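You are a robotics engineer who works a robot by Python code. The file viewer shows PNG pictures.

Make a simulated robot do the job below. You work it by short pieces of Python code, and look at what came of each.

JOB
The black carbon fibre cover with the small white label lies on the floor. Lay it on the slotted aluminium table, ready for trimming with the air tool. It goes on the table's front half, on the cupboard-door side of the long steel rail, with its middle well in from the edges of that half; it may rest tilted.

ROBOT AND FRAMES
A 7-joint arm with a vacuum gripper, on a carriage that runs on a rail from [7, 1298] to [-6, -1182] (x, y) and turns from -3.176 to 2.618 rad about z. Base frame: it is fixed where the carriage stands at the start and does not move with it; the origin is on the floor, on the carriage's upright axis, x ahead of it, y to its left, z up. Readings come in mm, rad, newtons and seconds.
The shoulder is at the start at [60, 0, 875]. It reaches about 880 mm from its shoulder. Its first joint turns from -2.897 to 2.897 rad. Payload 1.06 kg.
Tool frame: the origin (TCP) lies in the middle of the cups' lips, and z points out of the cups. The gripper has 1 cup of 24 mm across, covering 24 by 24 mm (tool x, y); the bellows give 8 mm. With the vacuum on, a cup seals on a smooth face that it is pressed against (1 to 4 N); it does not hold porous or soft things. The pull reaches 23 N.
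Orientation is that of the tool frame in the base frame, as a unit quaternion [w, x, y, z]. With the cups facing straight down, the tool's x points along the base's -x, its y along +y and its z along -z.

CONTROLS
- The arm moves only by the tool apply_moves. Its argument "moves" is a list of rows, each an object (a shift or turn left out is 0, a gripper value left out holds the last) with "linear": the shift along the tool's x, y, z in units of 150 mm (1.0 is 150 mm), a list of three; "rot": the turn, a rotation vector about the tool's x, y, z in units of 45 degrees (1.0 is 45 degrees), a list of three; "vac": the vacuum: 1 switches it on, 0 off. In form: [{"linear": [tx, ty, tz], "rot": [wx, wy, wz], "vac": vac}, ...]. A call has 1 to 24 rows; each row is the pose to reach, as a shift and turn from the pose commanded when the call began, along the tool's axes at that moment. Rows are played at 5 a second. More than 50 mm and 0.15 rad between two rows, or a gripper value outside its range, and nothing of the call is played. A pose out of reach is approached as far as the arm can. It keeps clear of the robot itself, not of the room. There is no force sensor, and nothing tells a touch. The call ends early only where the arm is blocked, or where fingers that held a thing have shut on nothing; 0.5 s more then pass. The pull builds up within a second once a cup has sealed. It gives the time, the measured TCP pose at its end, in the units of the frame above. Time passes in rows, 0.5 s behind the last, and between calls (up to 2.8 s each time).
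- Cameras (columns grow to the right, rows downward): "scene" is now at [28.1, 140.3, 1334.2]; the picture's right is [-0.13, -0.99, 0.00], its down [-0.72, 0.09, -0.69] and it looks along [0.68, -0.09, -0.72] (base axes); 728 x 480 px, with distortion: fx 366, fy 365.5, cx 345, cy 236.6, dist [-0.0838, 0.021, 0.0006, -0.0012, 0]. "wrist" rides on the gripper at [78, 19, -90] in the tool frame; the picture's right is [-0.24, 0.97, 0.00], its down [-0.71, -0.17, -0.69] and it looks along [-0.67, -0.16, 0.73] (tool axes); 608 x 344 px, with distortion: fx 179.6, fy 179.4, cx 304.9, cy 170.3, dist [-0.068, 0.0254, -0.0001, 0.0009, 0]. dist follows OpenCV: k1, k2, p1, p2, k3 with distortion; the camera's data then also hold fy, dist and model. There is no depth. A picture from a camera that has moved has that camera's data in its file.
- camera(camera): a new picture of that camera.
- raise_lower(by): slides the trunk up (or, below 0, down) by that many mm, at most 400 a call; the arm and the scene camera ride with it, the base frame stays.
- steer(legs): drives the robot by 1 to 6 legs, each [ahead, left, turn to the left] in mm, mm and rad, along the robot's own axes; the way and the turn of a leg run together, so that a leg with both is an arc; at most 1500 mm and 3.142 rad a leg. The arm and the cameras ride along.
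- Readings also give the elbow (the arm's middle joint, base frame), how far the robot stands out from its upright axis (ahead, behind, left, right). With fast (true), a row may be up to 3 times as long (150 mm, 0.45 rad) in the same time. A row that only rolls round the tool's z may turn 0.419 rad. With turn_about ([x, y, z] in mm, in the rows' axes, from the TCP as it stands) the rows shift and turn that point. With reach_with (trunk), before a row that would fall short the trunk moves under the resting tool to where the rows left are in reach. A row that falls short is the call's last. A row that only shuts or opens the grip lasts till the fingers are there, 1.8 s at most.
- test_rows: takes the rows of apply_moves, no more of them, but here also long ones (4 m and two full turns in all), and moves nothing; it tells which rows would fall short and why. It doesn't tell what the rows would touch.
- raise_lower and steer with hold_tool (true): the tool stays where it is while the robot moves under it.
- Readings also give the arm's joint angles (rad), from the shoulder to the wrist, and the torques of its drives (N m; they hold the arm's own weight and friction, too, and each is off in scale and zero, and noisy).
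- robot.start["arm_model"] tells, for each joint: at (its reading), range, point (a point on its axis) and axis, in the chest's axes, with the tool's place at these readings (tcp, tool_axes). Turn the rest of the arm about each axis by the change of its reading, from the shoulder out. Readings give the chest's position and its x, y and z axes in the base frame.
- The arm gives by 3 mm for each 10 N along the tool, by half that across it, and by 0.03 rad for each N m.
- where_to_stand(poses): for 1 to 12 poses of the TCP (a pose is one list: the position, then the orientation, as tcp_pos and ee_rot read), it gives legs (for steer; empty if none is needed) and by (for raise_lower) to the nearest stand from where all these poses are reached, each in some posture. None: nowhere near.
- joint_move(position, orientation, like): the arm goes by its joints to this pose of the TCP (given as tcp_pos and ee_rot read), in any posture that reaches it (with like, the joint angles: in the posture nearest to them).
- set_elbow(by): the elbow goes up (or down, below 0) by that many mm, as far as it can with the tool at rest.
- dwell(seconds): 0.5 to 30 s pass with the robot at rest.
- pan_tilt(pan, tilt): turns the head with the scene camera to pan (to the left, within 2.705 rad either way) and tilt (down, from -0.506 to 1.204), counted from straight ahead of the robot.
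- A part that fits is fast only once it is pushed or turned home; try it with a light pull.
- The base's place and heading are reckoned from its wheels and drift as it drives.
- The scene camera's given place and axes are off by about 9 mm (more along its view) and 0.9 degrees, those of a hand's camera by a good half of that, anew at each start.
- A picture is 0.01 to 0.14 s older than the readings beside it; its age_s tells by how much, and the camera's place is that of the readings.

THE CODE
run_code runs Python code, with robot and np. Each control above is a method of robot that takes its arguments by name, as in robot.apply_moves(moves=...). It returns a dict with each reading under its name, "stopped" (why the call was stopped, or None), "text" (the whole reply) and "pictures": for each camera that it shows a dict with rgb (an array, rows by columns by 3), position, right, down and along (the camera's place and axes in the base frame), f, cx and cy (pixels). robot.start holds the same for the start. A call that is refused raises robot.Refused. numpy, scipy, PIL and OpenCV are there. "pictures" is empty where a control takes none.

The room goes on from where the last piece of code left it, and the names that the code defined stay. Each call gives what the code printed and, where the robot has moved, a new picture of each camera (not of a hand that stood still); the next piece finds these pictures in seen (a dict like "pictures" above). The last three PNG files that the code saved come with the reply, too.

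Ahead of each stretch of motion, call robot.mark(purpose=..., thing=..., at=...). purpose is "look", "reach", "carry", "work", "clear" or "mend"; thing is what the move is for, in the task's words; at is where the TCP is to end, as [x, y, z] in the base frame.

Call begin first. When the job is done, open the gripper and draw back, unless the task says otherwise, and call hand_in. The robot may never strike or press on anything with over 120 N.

Request:
begin()

```text
The code runs in /workdir/runs/start0.
t: 0.0
tcp_pos: [266.4, -246.2, 1119.8]
ee_rot: [0.001, 0.0, 1.0, 0.0]
joint angles: [0.606, -0.147, -0.227, 1.503, -0.033, 1.78, -0.838]
joint torques: [-0.21, -5.46, 0.57, -5.45, -0.04, 0.07, 0.03]
elbow: [44.6, -0.7, 1209.4]
trunk travel left (down, up): [-282.0, 308.0]
robot x, y, heading: [0.0, -0.8, 0.002]
stands out: [320.0, 223.0, 1509.0, 1392.0]
chest position: [0.1, -0.5, 875.8]
chest axes: [[1.0, 0.0, 0.0], [0.0, 1.0, 0.0], [0.0, 0.0, 1.0]]
head pan, tilt: [-0.129, 0.81]
at 0 s; pictures: scene, wrist
```

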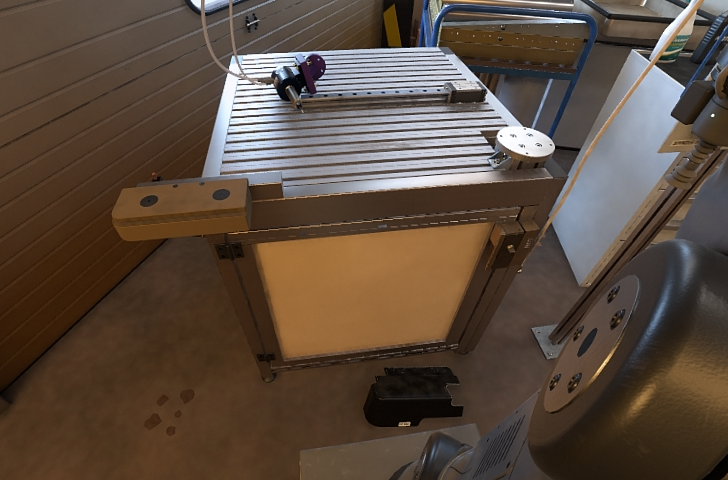

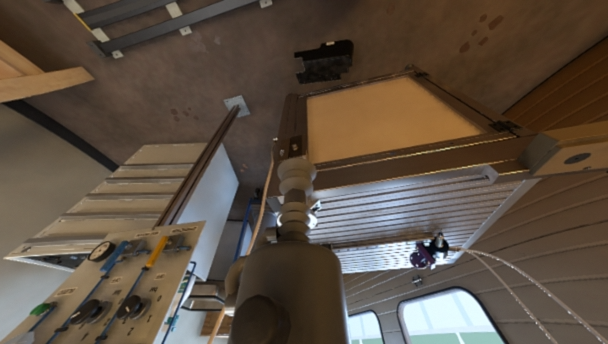

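```python
import cv2, json
from PIL import Image
s=robot.start
for k,v in s.items():
    if k!='pictures': print(k,':',v)
for c,p in s['pictures'].items():
    print(c,{k:v for k,v in p.items() if k!='rgb'})
sc0=s['pictures']['scene']; wr0=s['pictures']['wrist']
def crop(p,box,k,name):
    im=Image.fromarray(p['rgb']).crop(box); im=im.resize((int(im.width*k),int(im.height*k)),Image.LANCZOS); im.save(name)
def gam(a,g): return (255*(a/255.)**g).astype(np.uint8)
crop(sc0,(0,0,728,480),2,'a.png')
crop({'rgb':gam(sc0['rgb'],.5)},(340,345,490,445),8,'b.png')
crop({'rgb':gam(wr0['rgb'],.5)},(270,20,380,110),8,'c.png')
```

```text
stopped : None
text : t: 0.0
tcp_pos: [266.4, -246.2, 1119.8]
ee_rot: [0.001, 0.0, 1.0, 0.0]
joint angles: [0.606, -0.147, -0.227, 1.503, -0.033, 1.78, -0.838]
joint torques: [-0.21, -5.46, 0.57, -5.45, -0.04, 0.07, 0.03]
elbow: [44.6, -0.7, 1209.4]
trunk travel left (down, up): [-282.0, 308.0]
robot x, y, heading: [0.0, -0.8, 0.002]
stands out: [320.0, 223.0, 1509.0, 1392.0]
chest position: [0.1, -0.5, 875.8]
chest axes: [[1.0, 0.0, 0.0], [0.0, 1.0, 0.0], [0.0, 0.0, 1.0]]
head pan, tilt: [-0.129, 0.81]
t : 0.0
tcp_pos : [266.4, -246.2, 1119.8]
ee_rot : [0.001, 0.0, 1.0, 0.0]
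joint angles : [0.606, -0.147, -0.227, 1.503, -0.033, 1.78, -0.838]
joint torques : [-0.21, -5.46, 0.57, -5.45, -0.04, 0.07, 0.03]
elbow : [44.6, -0.7, 1209.4]
trunk travel left (down, up) : [-282.0, 308.0]
robot x, y, heading : [0.0, -0.8, 0.002]
stands out : [320.0, 223.0, 1509.0, 1392.0]
chest position : [0.1, -0.5, 875.8]
chest axes : [[1.0, 0.0, 0.0], [0.0, 1.0, 0.0], [0.0, 0.0, 1.0]]
head pan, tilt : [-0.129, 0.81]
arm_model : {'at': [0.60511, -0.14591, -0.22759, 1.50255, -0.03351, 1.78111, -0.83741], 'range': [[-2.86234, 2.86234], [-1.46608, 2.05949], [-2.56563, 2.56563], [0.03491, 2.56563], [-2.86234, 2.86234], [-2.00713, 2.00713], [-3.00197, 3.00197]], 'point': [[60.0, 0.0, -163.7], [60.0, 0.0, 0.0], [48.1, 8.2, 98.4], [45.0, 0.3, 333.1], [111.7, -75.7, 392.5], [266.4, -247.4, 441.8], [266.4, -247.4, 371.8]], 'axis': [[0.0, 0.0, -1.0], [0.5689, 0.8224, 0.0], [-0.1196, 0.0827, 0.9894], [0.7378, 0.6742, 0.0328], [0.6546, -0.7266, 0.2088], [0.7429, 0.6694, 0.0], [0.0, 0.0, -1.0]], 'slides': [False, False, False, False, False, False, False], 'tcp': [266.4, -247.4, 243.8], 'tool_axes': [[-1.0, 0.0, 0.0], [0.0, 1.0, 0.0], [0.0, 0.0, -1.0]]}
scene {'position': array([  28.1,  140.3, 1334.2]), 'right': array([-0.1294, -0.9916,  0.    ]), 'down': array([-0.7185,  0.0937, -0.6892]), 'along': array([ 0.6834, -0.0892, -0.7246]), 'f': 366.0, 'cx': 345.0, 'cy': 236.6, 'fy': 365.5, 'dist': array([-0.0838,  0.021 ,  0.0006, -0.0012,  0.    ]), 'model': 'radial', 'age_s': 0.04}
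wrist {'position': array([ 188.5, -229.3, 1209.9]), 'right': array([ 2.352e-01,  9.719e-01, -1.000e-04]), 'down': array([ 0.7087, -0.1715,  0.6844]), 'along': array([ 0.6652, -0.161 , -0.7291]), 'f': 179.6, 'cx': 304.9, 'cy': 170.3, 'fy': 179.4, 'dist': array([-0.068 ,  0.0254, -0.0001,  0.0009,  0.    ]), 'model': 'radial', 'age_s': 0.025}
at 0 s; pictures: a.png, b.png, c.png
```

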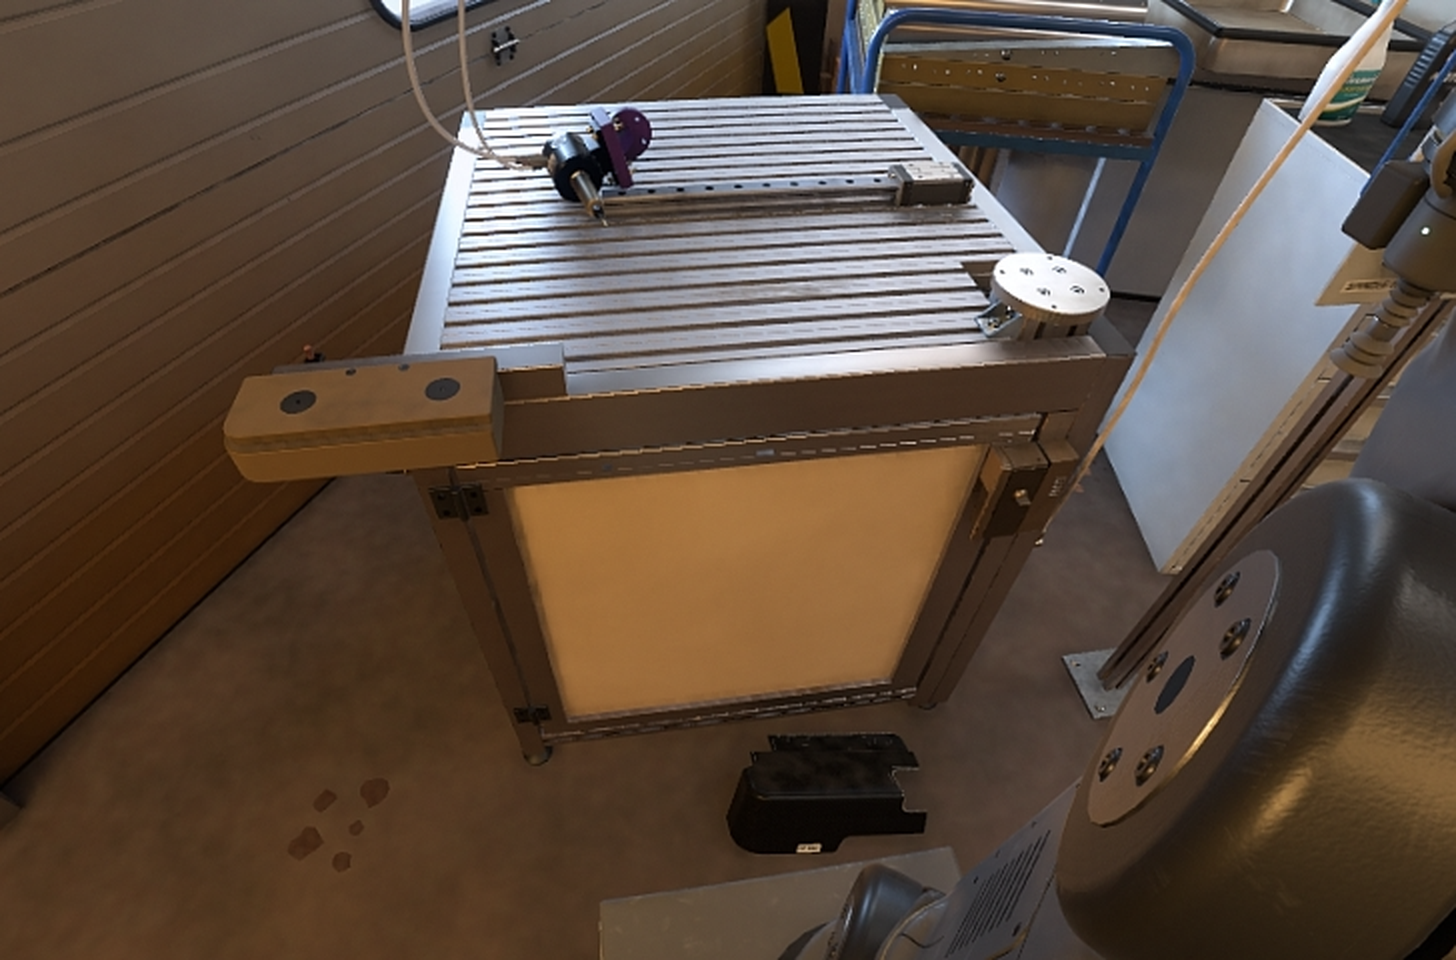

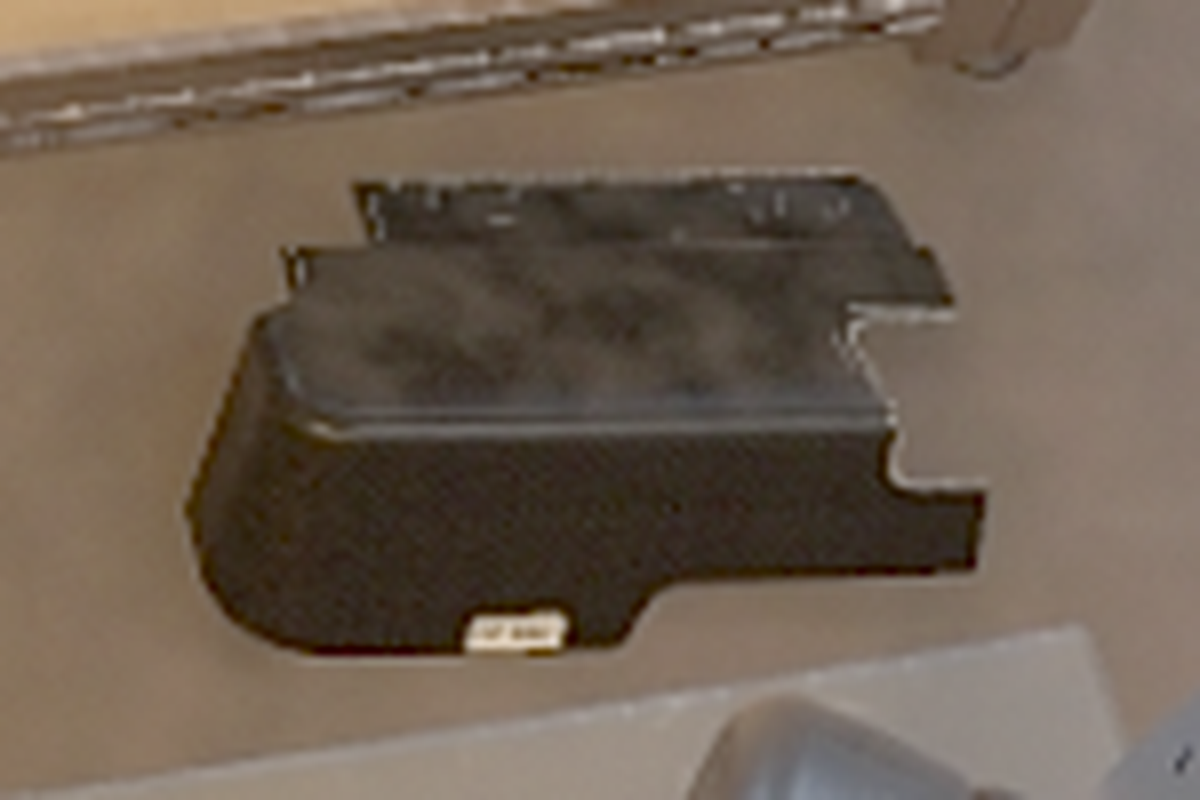

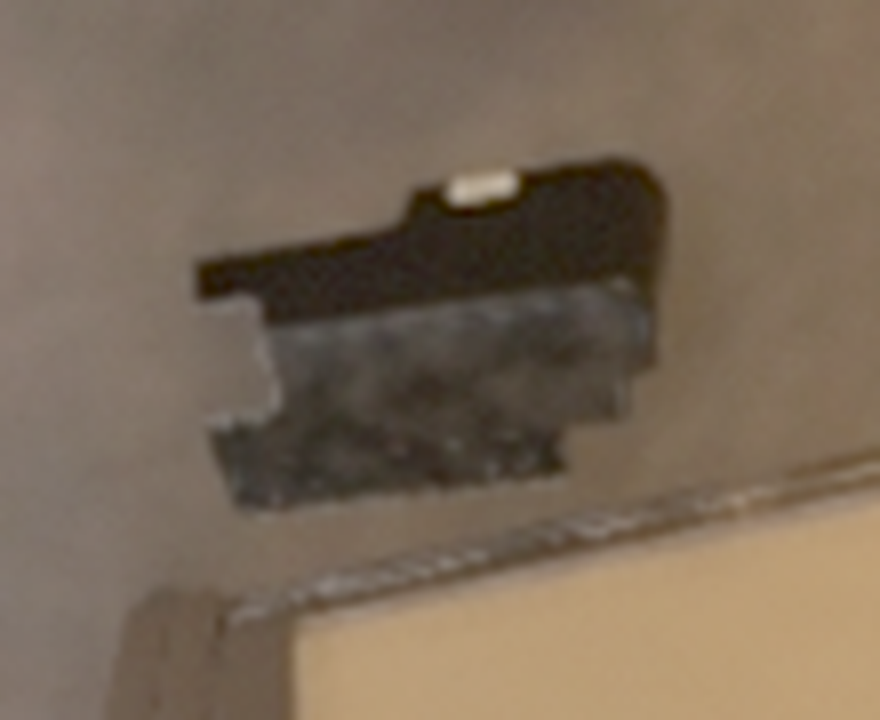

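```python
from scipy.spatial.transform import Rotation as Rot
np.set_printoptions(precision=3,suppress=True,linewidth=160)
def K(p): return np.array([[p['f'],0,p['cx']],[0,p['fy'],p['cy']],[0,0,1.]])
def Rc(p): return np.stack([p['right'],p['down'],p['along']],1)
def ray(p,uv):
    n=cv2.undistortPointsIter(np.array([[uv]],float),K(p),np.array(p['dist']),None,None,(3,100,1e-9))[0,0]
    d=Rc(p)@np.array([n[0],n[1],1]); return np.array(p['position'],float),d/np.linalg.norm(d)
def onz(p,uv,z):
    o,d=ray(p,uv); return o+d*(z-o[2])/d[2]
def tri(*obs):
    A=np.zeros((3,3));b=np.zeros(3);rs=[ray(p,uv) for p,uv in obs]
    for o,d in rs:
        M=np.eye(3)-np.outer(d,d);A+=M;b+=M@o
    X=np.linalg.solve(A,b)
    return X,[round(float(np.linalg.norm(np.cross(X-o,d))),1) for o,d in rs]
def proj(p,X):
    X=np.atleast_2d(np.array(X,float)); c=(X-p['position'])@Rc(p)
    return cv2.projectPoints(c,np.zeros(3),np.zeros(3),K(p),np.array(p['dist']))[0][:,0]
def un(uv,o,k): return ((uv[0]+.5)/k-.5+o[0],(uv[1]+.5)/k-.5+o[1])
C={'label':((517,633),(483,187)),'prong top':((988,490),(197,298)),'prong bot':((975,570),(195,262)),'fl L':((352,183),(567,470)),'fl R':((865,177),(243,512)),'far prong':((955,303),(207,428)),'step':((280,247),(630,418)),'edgeR':((890,420),(265,328)),'edgeL':((320,425),(630,285)),'notch':((620,645),(415,188))}
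for k,(a,b) in C.items():
    print(k,*tri((sc0,un(a,(340,345),8)),(wr0,un(b,(270,20),8))),onz(sc0,un(a,(340,345),8),0))
for uv in [(268,379),(463,352)]: print(onz(sc0,uv,0))
crop({'rgb':gam(wr0['rgb'],.7)},(240,40,608,300),4,'c.png')
crop({'rgb':gam(sc0['rgb'],.8)},(180,30,590,260),3.6,'b.png')
```

```text
label [ 379.509 -120.894  -34.365] [9.0, 9.0] [ 379.059 -111.203    0.   ]
prong top [ 396.462 -337.593    0.516] [11.6, 11.6] [ 407.451 -333.363    0.   ]
prong bot [ 379.842 -338.288  -53.287] [9.8, 9.8] [ 375.111 -316.296   -0.   ]
fl L [584.305 -85.598 -13.891] [10.3, 10.3] [588.995 -80.397   0.   ]
fl R [ 572.276 -350.208  -66.874] [11.7, 11.7] [ 557.271 -323.475    0.   ]
far prong [ 488.785 -357.345  -20.663] [10.6, 10.6] [ 491.789 -346.325    0.   ]
step [543.481 -39.935  26.019] [8.7, 8.7] [562.785 -40.968   0.   ]
edgeR [ 421.329 -291.683   36.574] [12.0, 12.0] [ 444.144 -299.419    0.   ]
edgeL [446.537 -38.122  65.985] [10.2, 10.2] [478.857 -43.926   0.   ]
notch [ 371.139 -168.147  -48.384] [9.6, 9.6] [ 367.849 -153.976    0.   ]
[599.279 353.605   0.   ]
[ 606.69  -402.231    0.   ]
at 0 s; pictures: c.png, b.png
```

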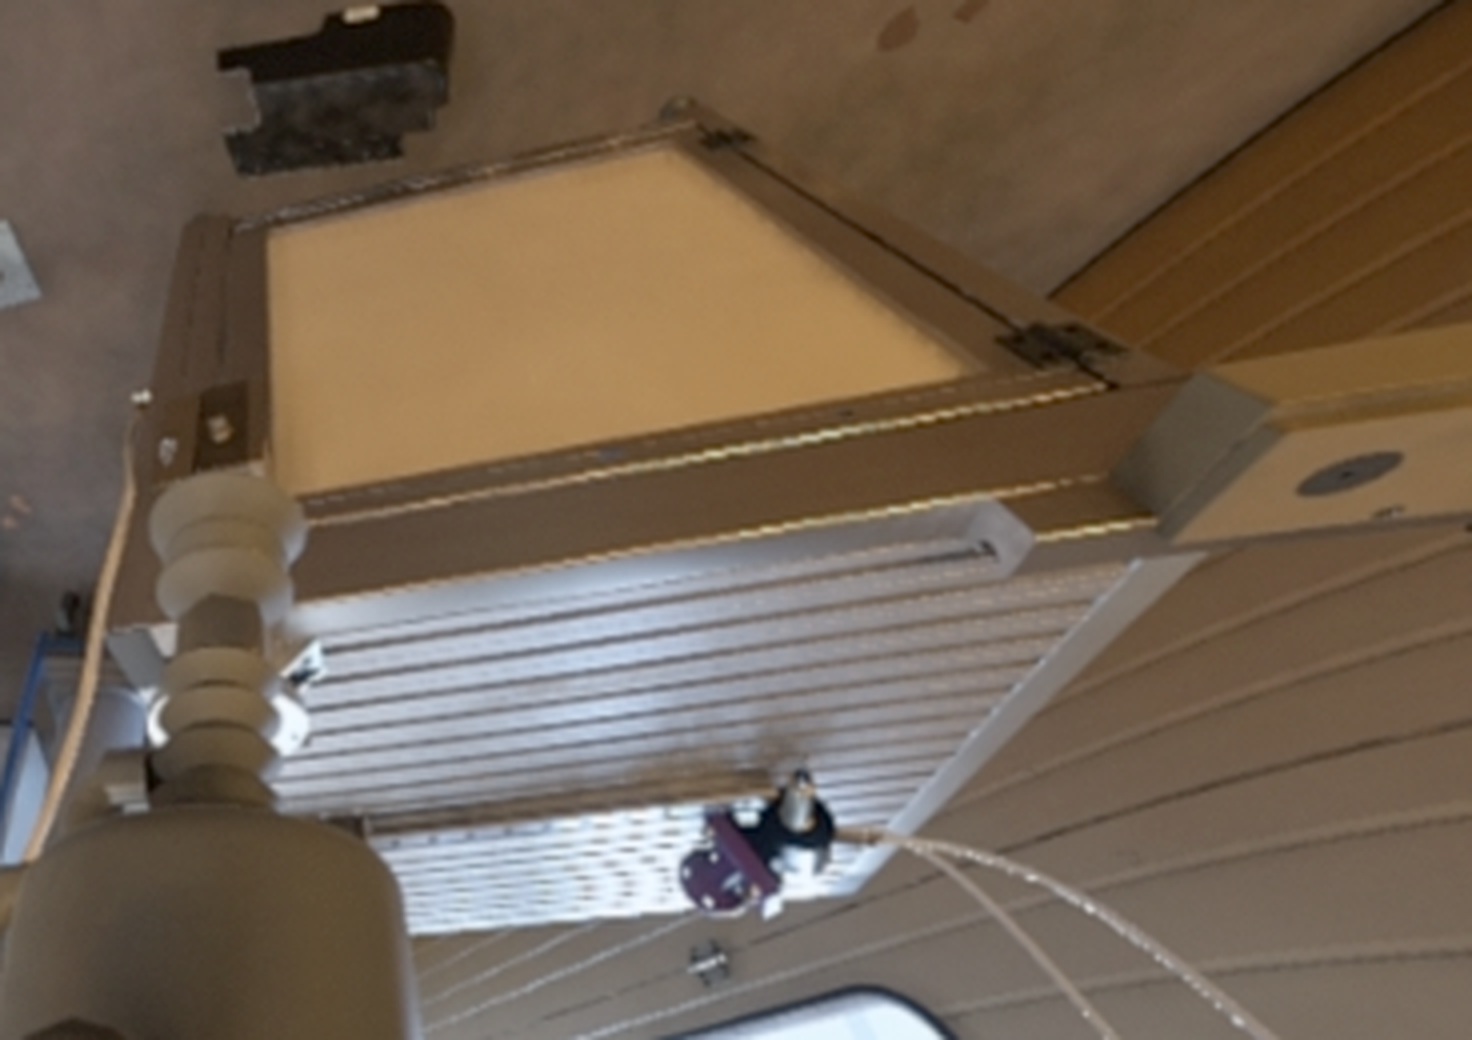

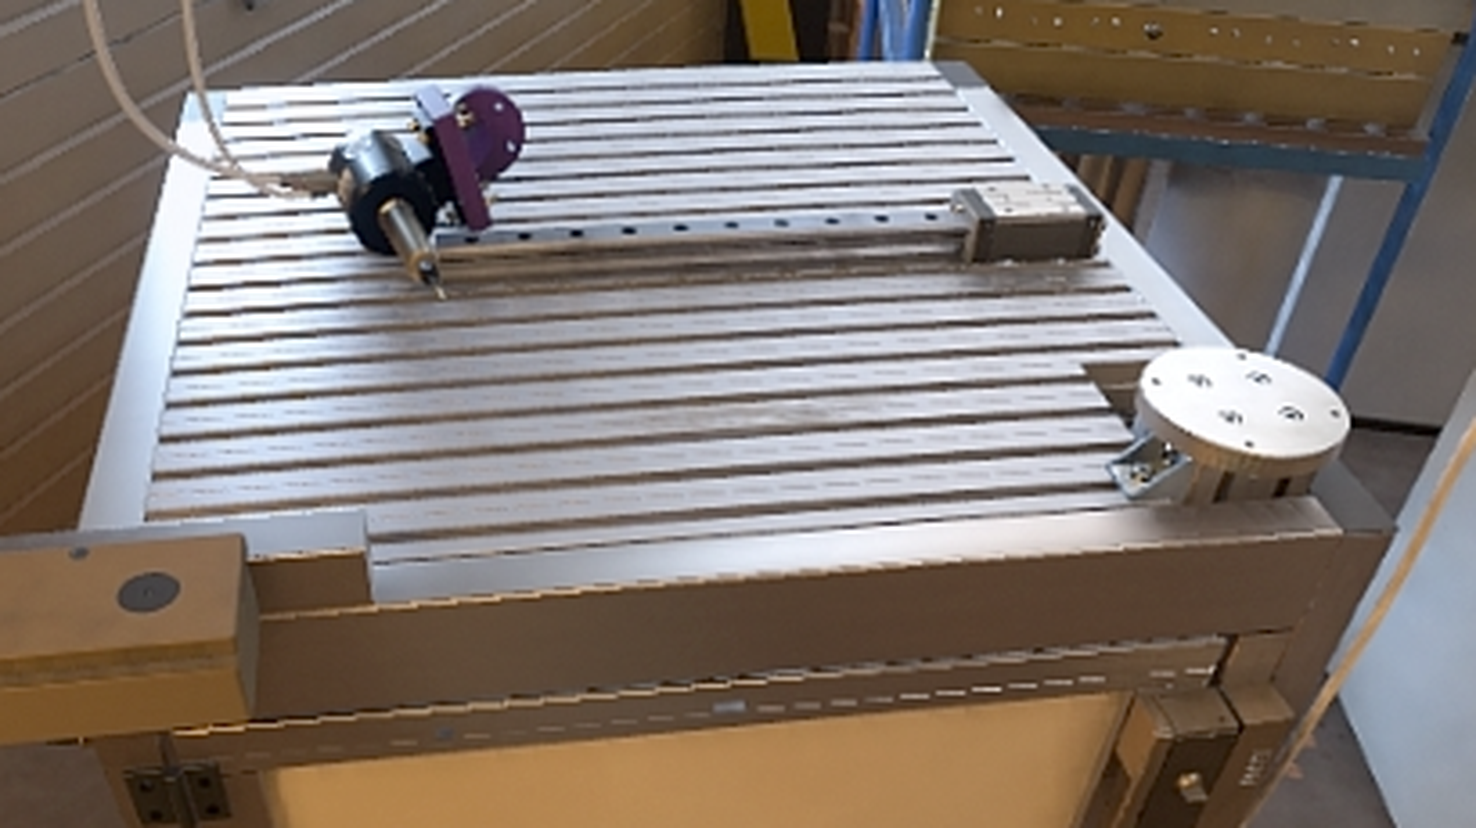

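```python
T={'bar bf':((372,602),(995,497)),'bar tf':((367,548),(1035,540)),'bar tb':((364,510),(1003,578)),'dot':((148,592),(1349,474)),'tip':((441,297),(803,772)),'hinge':((178,793),(1062,345)),'farL':((188,90),(858,893)),'lock':((1190,786),(220,428)),'FR':((1395,528),(105,630)),'st':((730,707),(610,455)),'st2':((447,733),(846,412))}
for k,(a,b) in T.items():
    print(k,*tri((sc0,un(a,(180,30),3.6)),(wr0,un(b,(240,40),4))))
for P in [[470,-170,70],[470,-170,300],[400,-170,900],[720,0,950]]:
    print(P,robot.where_to_stand(poses=[P+[0,0,1,0]])['text'])
crop({'rgb':gam(wr0['rgb'],.7)},(0,0,608,344),2.4,'c.png')
print([m for m in dir(robot) if not m.startswith('_')])
```

```text
bar bf [613.566 191.918 849.162] [0.1, 0.1]
bar tf [616.193 190.199 887.117] [1.2, 1.2]
bar tb [658.574 192.125 882.962] [1.9, 1.9]
dot [573.855 301.161 902.886] [0.9, 0.9]
tip [933.435 135.233 876.2  ] [7.4, 7.4]
hinge [607.447 331.814 709.849] [1.6, 1.6]
farL [1475.75   375.897  840.265] [1.4, 1.4]
lock [ 582.586 -364.081  638.94 ] [4.5, 4.5]
FR [ 646.121 -482.066  814.493] [1.8, 1.8]
st [622.265 -26.192 727.468] [0.6, 0.6]
st2 [613.128 158.206 736.576] [0.9, 0.9]
[470, -170, 70] legs: [[-0.4, -80.0, 0.0]]
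by: -200.0
[470, -170, 300] legs: []
by: -100.0
[400, -170, 900] legs: []
by: 0.0
[720, 0, 950] legs: None
by: None
['Refused', 'start']
at 0 s; pictures: scene, wrist, c.png
```

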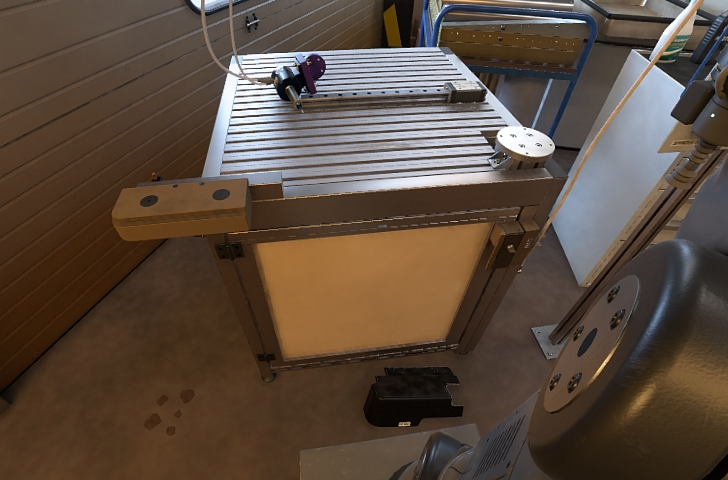

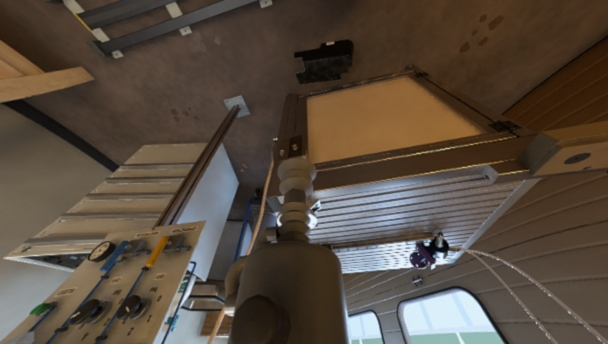

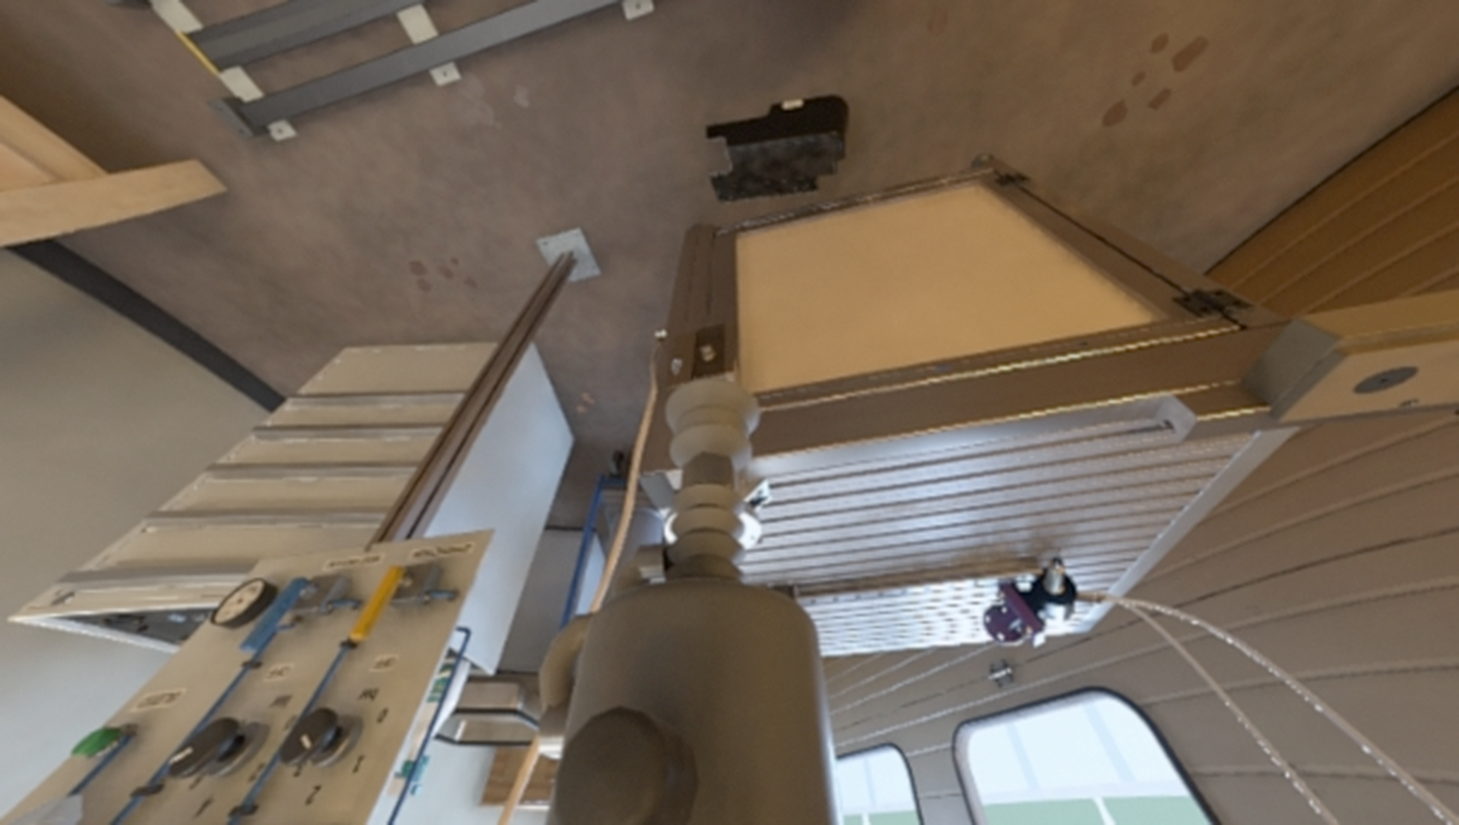

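```python
def stretch(a):
    a=a.astype(float); lo,hi=np.percentile(a,[.5,99.5]); return np.clip((a-lo)/(hi-lo)*255,0,255).astype(np.uint8)
def crop2(p,box,k,name,g=1):
    a=p['rgb'][box[1]:box[3],box[0]:box[2]]; a=gam(stretch(a),g)
    im=Image.fromarray(a); im.resize((int(im.width*k),int(im.height*k)),Image.BICUBIC).save(name)
crop2(sc0,(130,375,210,445),10,'a.png')
crop2(wr0,(445,0,520,65),10,'b.png')
a=cv2.resize(sc0['rgb'][310:370,515:585],None,fx=10,fy=10,interpolation=cv2.INTER_CUBIC)
b=cv2.resize(wr0['rgb'][75:135,205:275],None,fx=10,fy=10,interpolation=cv2.INTER_CUBIC)
Image.fromarray(np.hstack([a,b])).save('c.png')
```

```text
at 0 s; pictures: a.png, b.png, c.png
```

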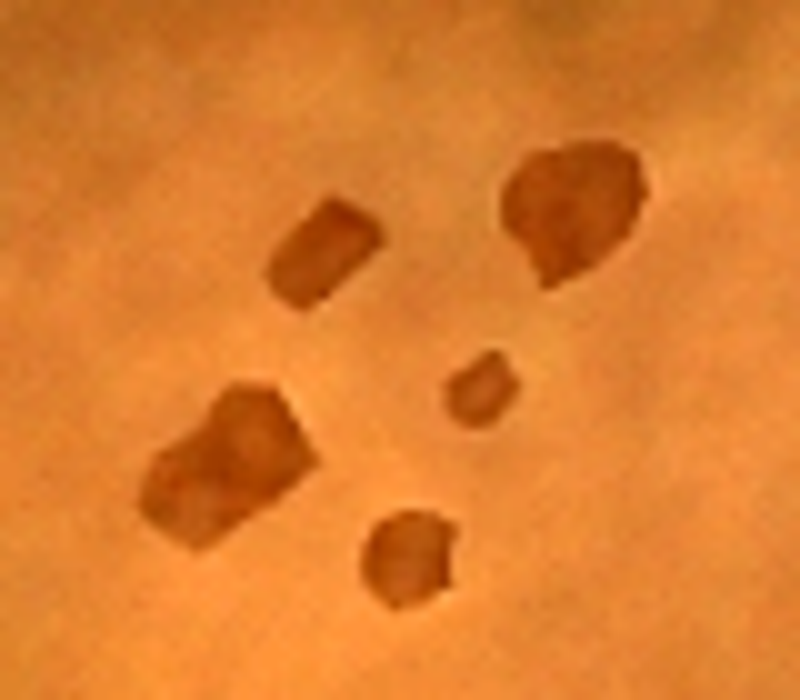

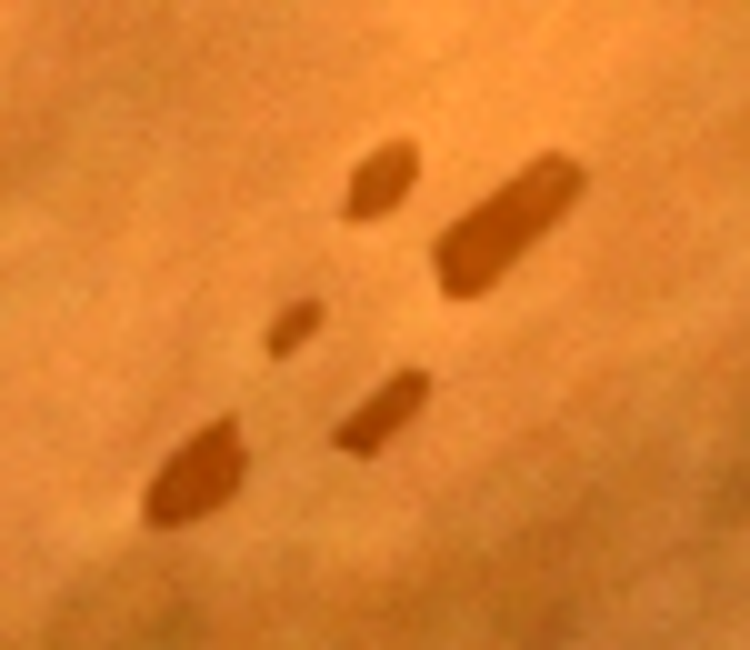

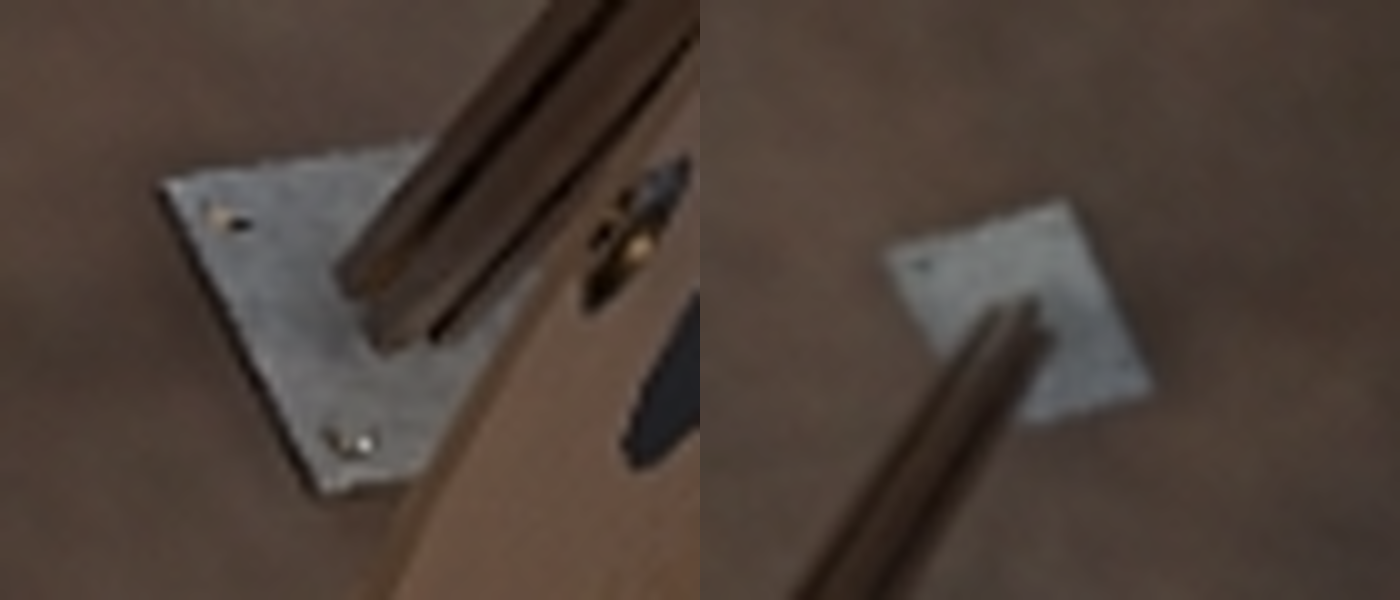

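```python
from scipy.optimize import least_squares
def adj(p,x):
    R=Rc(p); U,_,V=np.linalg.svd(R); R=U@V
    q=dict(p); q['position']=np.array(p['position'])+R@x[:3]; R2=R@Rot.from_rotvec(x[3:6]).as_matrix()
    q['right'],q['down'],q['along']=R2.T; return q
views={'s0':('s',sc0),'w0':('w',wr0)}
pts={}  # name -> dict(obs={view:uv}, z=None, sig)
def add(n,v,uv,z=None,sig=.6):
    d=pts.setdefault(n,dict(obs={},z=None)); d['obs'][v]=(np.array(uv,float),sig)
    if z is not None: d['z']=z
for i,(a,b) in enumerate([((574,207),(196,476)),((323,252),(382,414)),((481,390),(294,328)),((228,466),(507,226)),((409,558),(382,181))]):
    add('stain%d'%i,'s0',un(a,(130,375),10),0,.3); add('stain%d'%i,'w0',un(b,(445,0),10),0,.3)
for i,(a,b) in enumerate([((163,182),(1157-700,390)),((324,490),(1068-700,198))]):
    add('plate%d'%i,'s0',un(a,(515,310),10),8,.4); add('plate%d'%i,'w0',un(b,(205,75),10),8,.4)
for k,(a,b) in C.items():
    sg=.3 if k=='label' else .7
    add(k,'s0',un(a,(340,345),8),sig=sg); add(k,'w0',un(b,(270,20),8),sig=sg)
for k,(a,b) in T.items():
    if k=='tip': continue
    add(k,'s0',un(a,(180,30),3.6),sig=.8); add(k,'w0',un(b,(240,40),4),sig=.8)
def BA(verbose=True):
    names=[n for n in pts if len(pts[n]['obs'])>1]
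    X0=[tri(*[(views[v][1],uv) for v,(uv,_) in pts[n]['obs'].items()])[0] for n in names]
    def res(x):
        cam={'s':x[:6]*[1,1,1,.001,.001,.001],'w':x[6:12]*[1,1,1,.001,.001,.001]}
        X=x[12:].reshape(-1,3)
        r=[x[:6]/[5,5,8,10,10,10],x[6:12]/[3,3,5,6,6,6]]
        for v,(c,p) in views.items():
            idx=[i for i,n in enumerate(names) if v in pts[n]['obs']]
            if not idx: continue
            uv=np.array([pts[names[i]]['obs'][v][0] for i in idx]); sg=np.array([pts[names[i]]['obs'][v][1] for i in idx])
            r.append(((proj(adj(p,cam[c]),X[idx])-uv)/sg[:,None]).ravel())
        r.append(np.array([(X[i,2]-pts[n]['z'])/2 for i,n in enumerate(names) if pts[n]['z'] is not None]))
        return np.concatenate(r)
    o=least_squares(res,np.r_[np.zeros(12),np.ravel(X0)],loss='soft_l1')
    x=o.x; cam={'s':x[:6]*[1,1,1,.001,.001,.001],'w':x[6:12]*[1,1,1,.001,.001,.001]}
    X=dict(zip(names,x[12:].reshape(-1,3)))
    if verbose:
        print('cost',o.cost,x[:12])
        for n in names: print(n,X[n].round(1),{v:round(float(np.linalg.norm(proj(adj(views[v][1],cam[views[v][0]]),X[n])[0]-uv)),1) for v,(uv,_) in pts[n]['obs'].items()})
    return cam,X
cam,X=BA()
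```

```text
cost 7.852275622346278 [ 8.964 -7.082 -4.526 -6.112  6.31  -0.286  1.716 -1.47   0.464 -4.52   2.786  1.187]
stain0 [565.9 632.1  -0.3] {'s0': 0.1, 'w0': 0.2}
stain1 [559.2 722.   -0.5] {'s0': 0.1, 'w0': 0.2}
stain2 [503.6 656.6  -0.2] {'s0': 0.1, 'w0': 0.1}
stain3 [485.5 742.4   0.8] {'s0': 0.2, 'w0': 0.2}
stain4 [448.4 673.   -0.1] {'s0': 0.0, 'w0': 0.1}
plate0 [ 656.2 -739.6    8. ] {'s0': 0.1, 'w0': 0.3}
plate1 [ 517.1 -740.4    8.2] {'s0': 0.2, 'w0': 0.3}
label [ 368.3 -125.3   15. ] {'s0': 0.1, 'w0': 0.2}
prong top [ 383.9 -332.6   54.5] {'s0': 0.2, 'w0': 0.3}
prong bot [ 367.3 -334.1    1.4] {'s0': 0.2, 'w0': 0.3}
fl L [563.9 -90.9  42.7] {'s0': 0.2, 'w0': 0.3}
fl R [ 549.9 -343.1   -1.9] {'s0': 0.2, 'w0': 0.3}
far prong [ 470.6 -350.6   39.5] {'s0': 0.0, 'w0': 0.1}
step [525.1 -47.2  78.6] {'s0': 0.0, 'w0': 0.0}
edgeR [ 408.3 -288.3   89.4] {'s0': 0.3, 'w0': 0.6}
edgeL [433.7 -45.  113.5] {'s0': 0.3, 'w0': 0.5}
notch [ 360.2 -170.8    1.9] {'s0': 0.1, 'w0': 0.2}
bar bf [596.8 177.2 865.5] {'s0': 0.0, 'w0': 0.1}
bar tf [599.2 175.7 902.1] {'s0': 0.3, 'w0': 0.5}
bar tb [639.  177.3 898.5] {'s0': 0.5, 'w0': 0.8}
dot [560.6 284.7 915.7] {'s0': 0.2, 'w0': 0.3}
hinge [592.1 313.5 729.5] {'s0': 0.0, 'w0': 0.0}
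farL [1405.5  347.5  863.8] {'s0': 0.2, 'w0': 0.3}
lock [ 551.1 -350.8  683.6] {'s0': 0.3, 'w0': 0.4}
FR [ 598.8 -452.1  857.9] {'s0': 0.4, 'w0': 0.7}
st [599.2 -34.3 753.7] {'s0': 0.2, 'w0': 0.3}
st2 [594.9 144.  758. ] {'s0': 0.1, 'w0': 0.2}
at 0 s; pictures: none, as the robot has not moved
```

```python
S0=adj(sc0,cam['s']); W0=adj(wr0,cam['w'])
for z in [50,100,150,200,250]: print(z,onz(S0,(476,423.5),z),onz(S0,(300.5,450),z))
for uv in [(255,135),(620,5),(283,140),(655,15),(215,70),(400,8)]: print('track',onz(W0,un(uv,(0,0),2.4),0),onz(W0,un(uv,(0,0),2.4),60))
for n,uv in dict(railL=(445,262),railR=(965,250),carr=(968,263),FL=(80,528),BL=(188,90),BR=(965,62),FR=(1395,528),brk=(1108,470),hole=(1082,366),tip=(441,297)).items(): print(n,onz(S0,un(uv,(180,30),3.6),863))
am=s['arm_model']; q0=np.array(am['at']); PT=np.array(am['point']); AX=np.array(am['axis']); AX/=np.linalg.norm(AX,axis=1)[:,None]; RG=np.array(am['range'])
def fk(q,chest=np.zeros(3)):
    R=np.eye(3);t=np.zeros(3);P=[];A=[]
    for i in range(7):
        P.append(R@PT[i]+t+chest);A.append(R@AX[i])
        Ri=Rot.from_rotvec(AX[i]*(q[i]-q0[i])).as_matrix()
        t=t+R@(PT[i]-Ri@PT[i]);R=R@Ri
    return R@am['tcp']+t+chest,R@np.array(am['tool_axes']).T,np.array(P),np.array(A)
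print(fk(np.zeros(7)))
def q2R(q): return Rot.from_quat([q[1],q[2],q[3],q[0]]).as_matrix()
def R2q(R): q=Rot.from_matrix(R).as_quat(); return [float(q[3]),float(q[0]),float(q[1]),float(q[2])]
Rd=np.diag([-1.,1,-1])
def ori(lean,yaw=0,roll=0): return (Rot.from_euler('z',yaw,degrees=True)*Rot.from_euler('y',-lean,degrees=True)).as_matrix()@Rd@Rot.from_euler('z',roll,degrees=True).as_matrix()
for roll in [0,90,-90,180]:
    R=ori(60,-3,roll)
    print(roll,R[:,0],R[:,2],robot.where_to_stand(poses=[[400,-165,70]+R2q(R),[360,-163,95]+R2q(R)])['text'].replace('\n',' '),'|',robot.where_to_stand(poses=[[730,-30,935]+R2q(R)])['text'].replace('\n',' '))
```

```text
50 [ 322.722 -358.095   50.   ] [324.82  227.475  50.   ]
100 [ 311.356 -339.167  100.   ] [313.372 223.748 100.   ]
150 [ 299.99  -320.238  150.   ] [301.925 220.022 150.   ]
200 [ 288.623 -301.31   200.   ] [290.478 216.295 200.   ]
250 [ 277.257 -282.381  250.   ] [279.03  212.568 250.   ]
track [  115.234 -1419.829     0.   ] [  118.855 -1360.632    60.   ]
track [ 112.563 -448.515    0.   ] [ 116.316 -437.54    60.   ]
track [  137.665 -1364.39      0.   ] [  140.172 -1307.946    60.   ]
track [ 145.033 -382.875    0.   ] [ 147.175 -375.159   60.   ]
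track [    6.504 -1375.881     0.   ] [   15.523 -1318.866    60.   ]
track [   7.747 -899.263    0.   ] [  16.705 -865.91    60.   ]
railL [1000.609  115.458  863.   ]
railR [ 975.358 -296.784  863.   ]
carr [ 953.439 -291.619  863.   ]
FL [691.975 350.803 863.   ]
BL [1406.214  347.794  863.   ]
BR [1391.829 -442.765  863.   ]
FR [ 594.232 -446.738  863.   ]
brk [ 671.615 -287.522  863.   ]
hole [ 795.1   -321.172  863.   ]
tip [944.636 121.372 863.   ]
(array([ 60.022,  -0.017, 876.974]), array([[ 1.,  0.,  0.],
       [-0.,  1.,  0.],
       [-0., -0.,  1.]]), array([[  60.   ,    0.   , -163.7  ],
       [  60.   ,    0.   ,   -0.   ],
       [  60.009,   -0.026,   99.456],
       [  96.989,    0.058,  331.379],
       [  59.984,   -0.02 ,  442.662],
       [  60.021,   -0.023,  678.974],
       [  60.021,   -0.021,  748.974]]), array([[ 0.,  0., -1.],
       [ 0.,  1.,  0.],
       [-0., -0.,  1.],
       [ 0.,  1., -0.],
       [-0., -0.,  1.],
       [ 0.,  1., -0.],
       [ 0.,  0.,  1.]]))
0 [-0.499  0.026 -0.866] [ 0.865 -0.045 -0.5  ] legs: [[0.4, 69.7, 0.0]] by: -200.0 | legs: [] by: 0.0
90 [ 0.052  0.999 -0.   ] [ 0.865 -0.045 -0.5  ] legs: [[0.4, 69.7, 0.0]] by: -200.0 | legs: [] by: 0.0
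-90 [-0.052 -0.999 -0.   ] [ 0.865 -0.045 -0.5  ] legs: [[0.4, 69.7, 0.0]] by: -200.0 | legs: [] by: 0.0
180 [ 0.499 -0.026  0.866] [ 0.865 -0.045 -0.5  ] legs: [[0.4, 69.7, 0.0]] by: -200.0 | legs: [] by: 0.0
at 0 s; pictures: scene, wrist
```

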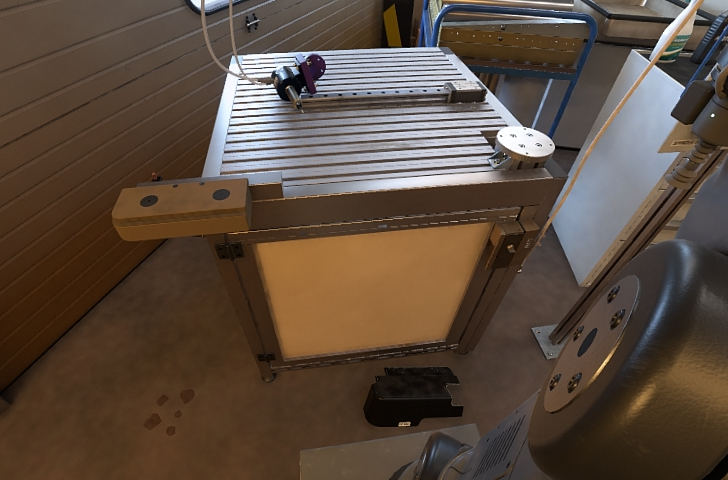

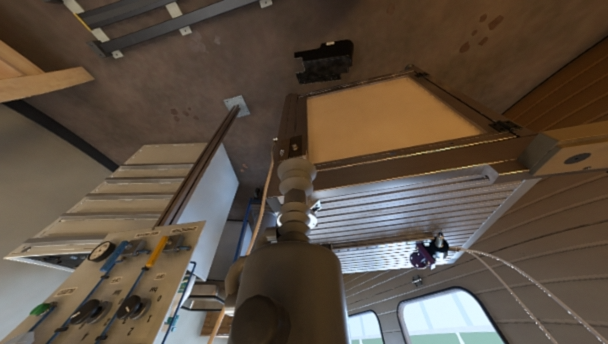

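```python
robot.mark(purpose='reach',thing='black carbon fibre cover',at=[420,-175,85])
r=robot.raise_lower(by=-260); print(r['text'])
```

```text
t: 3.5
tcp_pos: [266.5, -247.7, 859.1]
ee_rot: [0.001, 0.0, 1.0, 0.0]
joint angles: [0.607, -0.145, -0.227, 1.497, -0.033, 1.784, -0.838]
joint torques: [0.11, -5.95, 0.6, -5.26, -0.02, -0.03, -0.01]
elbow: [42.6, 2.1, 947.9]
trunk travel left (down, up): [-22.0, 568.0]
robot x, y, heading: [0.0, -0.8, 0.002]
stands out: [320.0, 223.0, 1509.0, 1392.0]
chest position: [0.0, 0.3, 613.7]
chest axes: [[1.0, 0.0, 0.0], [0.0, 1.0, 0.0], [0.0, 0.0, 1.0]]
head pan, tilt: [-0.129, 0.81]
at 3 s; pictures: scene, wrist
```

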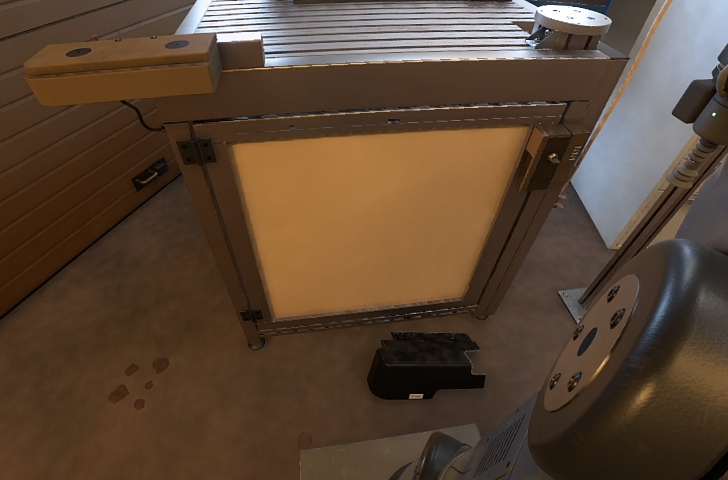

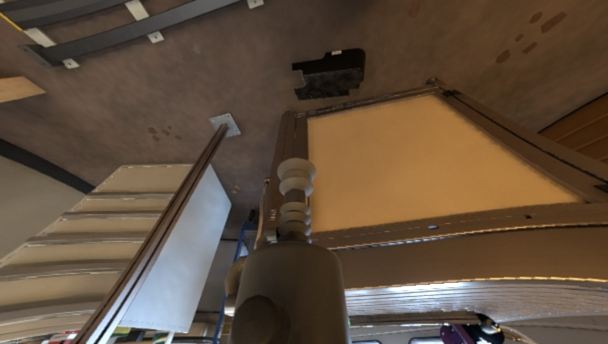

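```python
sc1=seen['scene']; wr1=seen['wrist']; views['s1']=('s',sc1); views['w1']=('w',wr1)
crop({'rgb':gam(sc1['rgb'],.5)},(355,320,495,410),10,'a.png')
crop({'rgb':gam(wr1['rgb'],.5)},(280,38,376,110),14,'b.png')
def centroid(p,uv,rad,dark=True):
    g=cv2.GaussianBlur(p['rgb'].astype(float).mean(2),(0,0),.5); u,v=int(round(uv[0])),int(round(uv[1]))
    v0=max(0,v-rad);u0=max(0,u-rad)
    w=g[v0:v+rad+1,u0:u+rad+1]; bg=np.median(w); c=g[v,u]
    m=(w<(bg+c)/2) if dark else (w>(bg+c)/2)
    n,l=cv2.connectedComponents(m.astype(np.uint8)); m=l==l[v-v0,u-u0]
    yy,xx=np.nonzero(m); return np.array([xx.mean()+u0,yy.mean()+v0])
for v in ['s1','w1']:
    c,p=views[v]
    for i in range(5):
        uv=proj(adj(p,cam[c]),X['stain%d'%i])[0]; m=centroid(p,uv,16); print(v,i,uv,m); add('stain%d'%i,v,m,0,.3)
```

```text
s1 0 [160.414 365.162] [160.235 364.364]
s1 1 [131.025 370.131] [131.056 369.336]
s1 2 [148.391 385.588] [148.519 384.833]
s1 3 [118.108 394.281] [118.211 393.462]
s1 4 [138.857 404.69 ] [138.949 403.606]
w1 0 [503.128  55.624] [502.744  56.624]
w1 1 [529.562  46.901] [528.921  47.882]
w1 2 [519.501  36.362] [518.829  37.314]
w1 3 [552.618  21.305] [552.412  21.991]
w1 4 [535.985  16.322] [535.474  17.244]
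at 3 s; pictures: a.png, b.png
```

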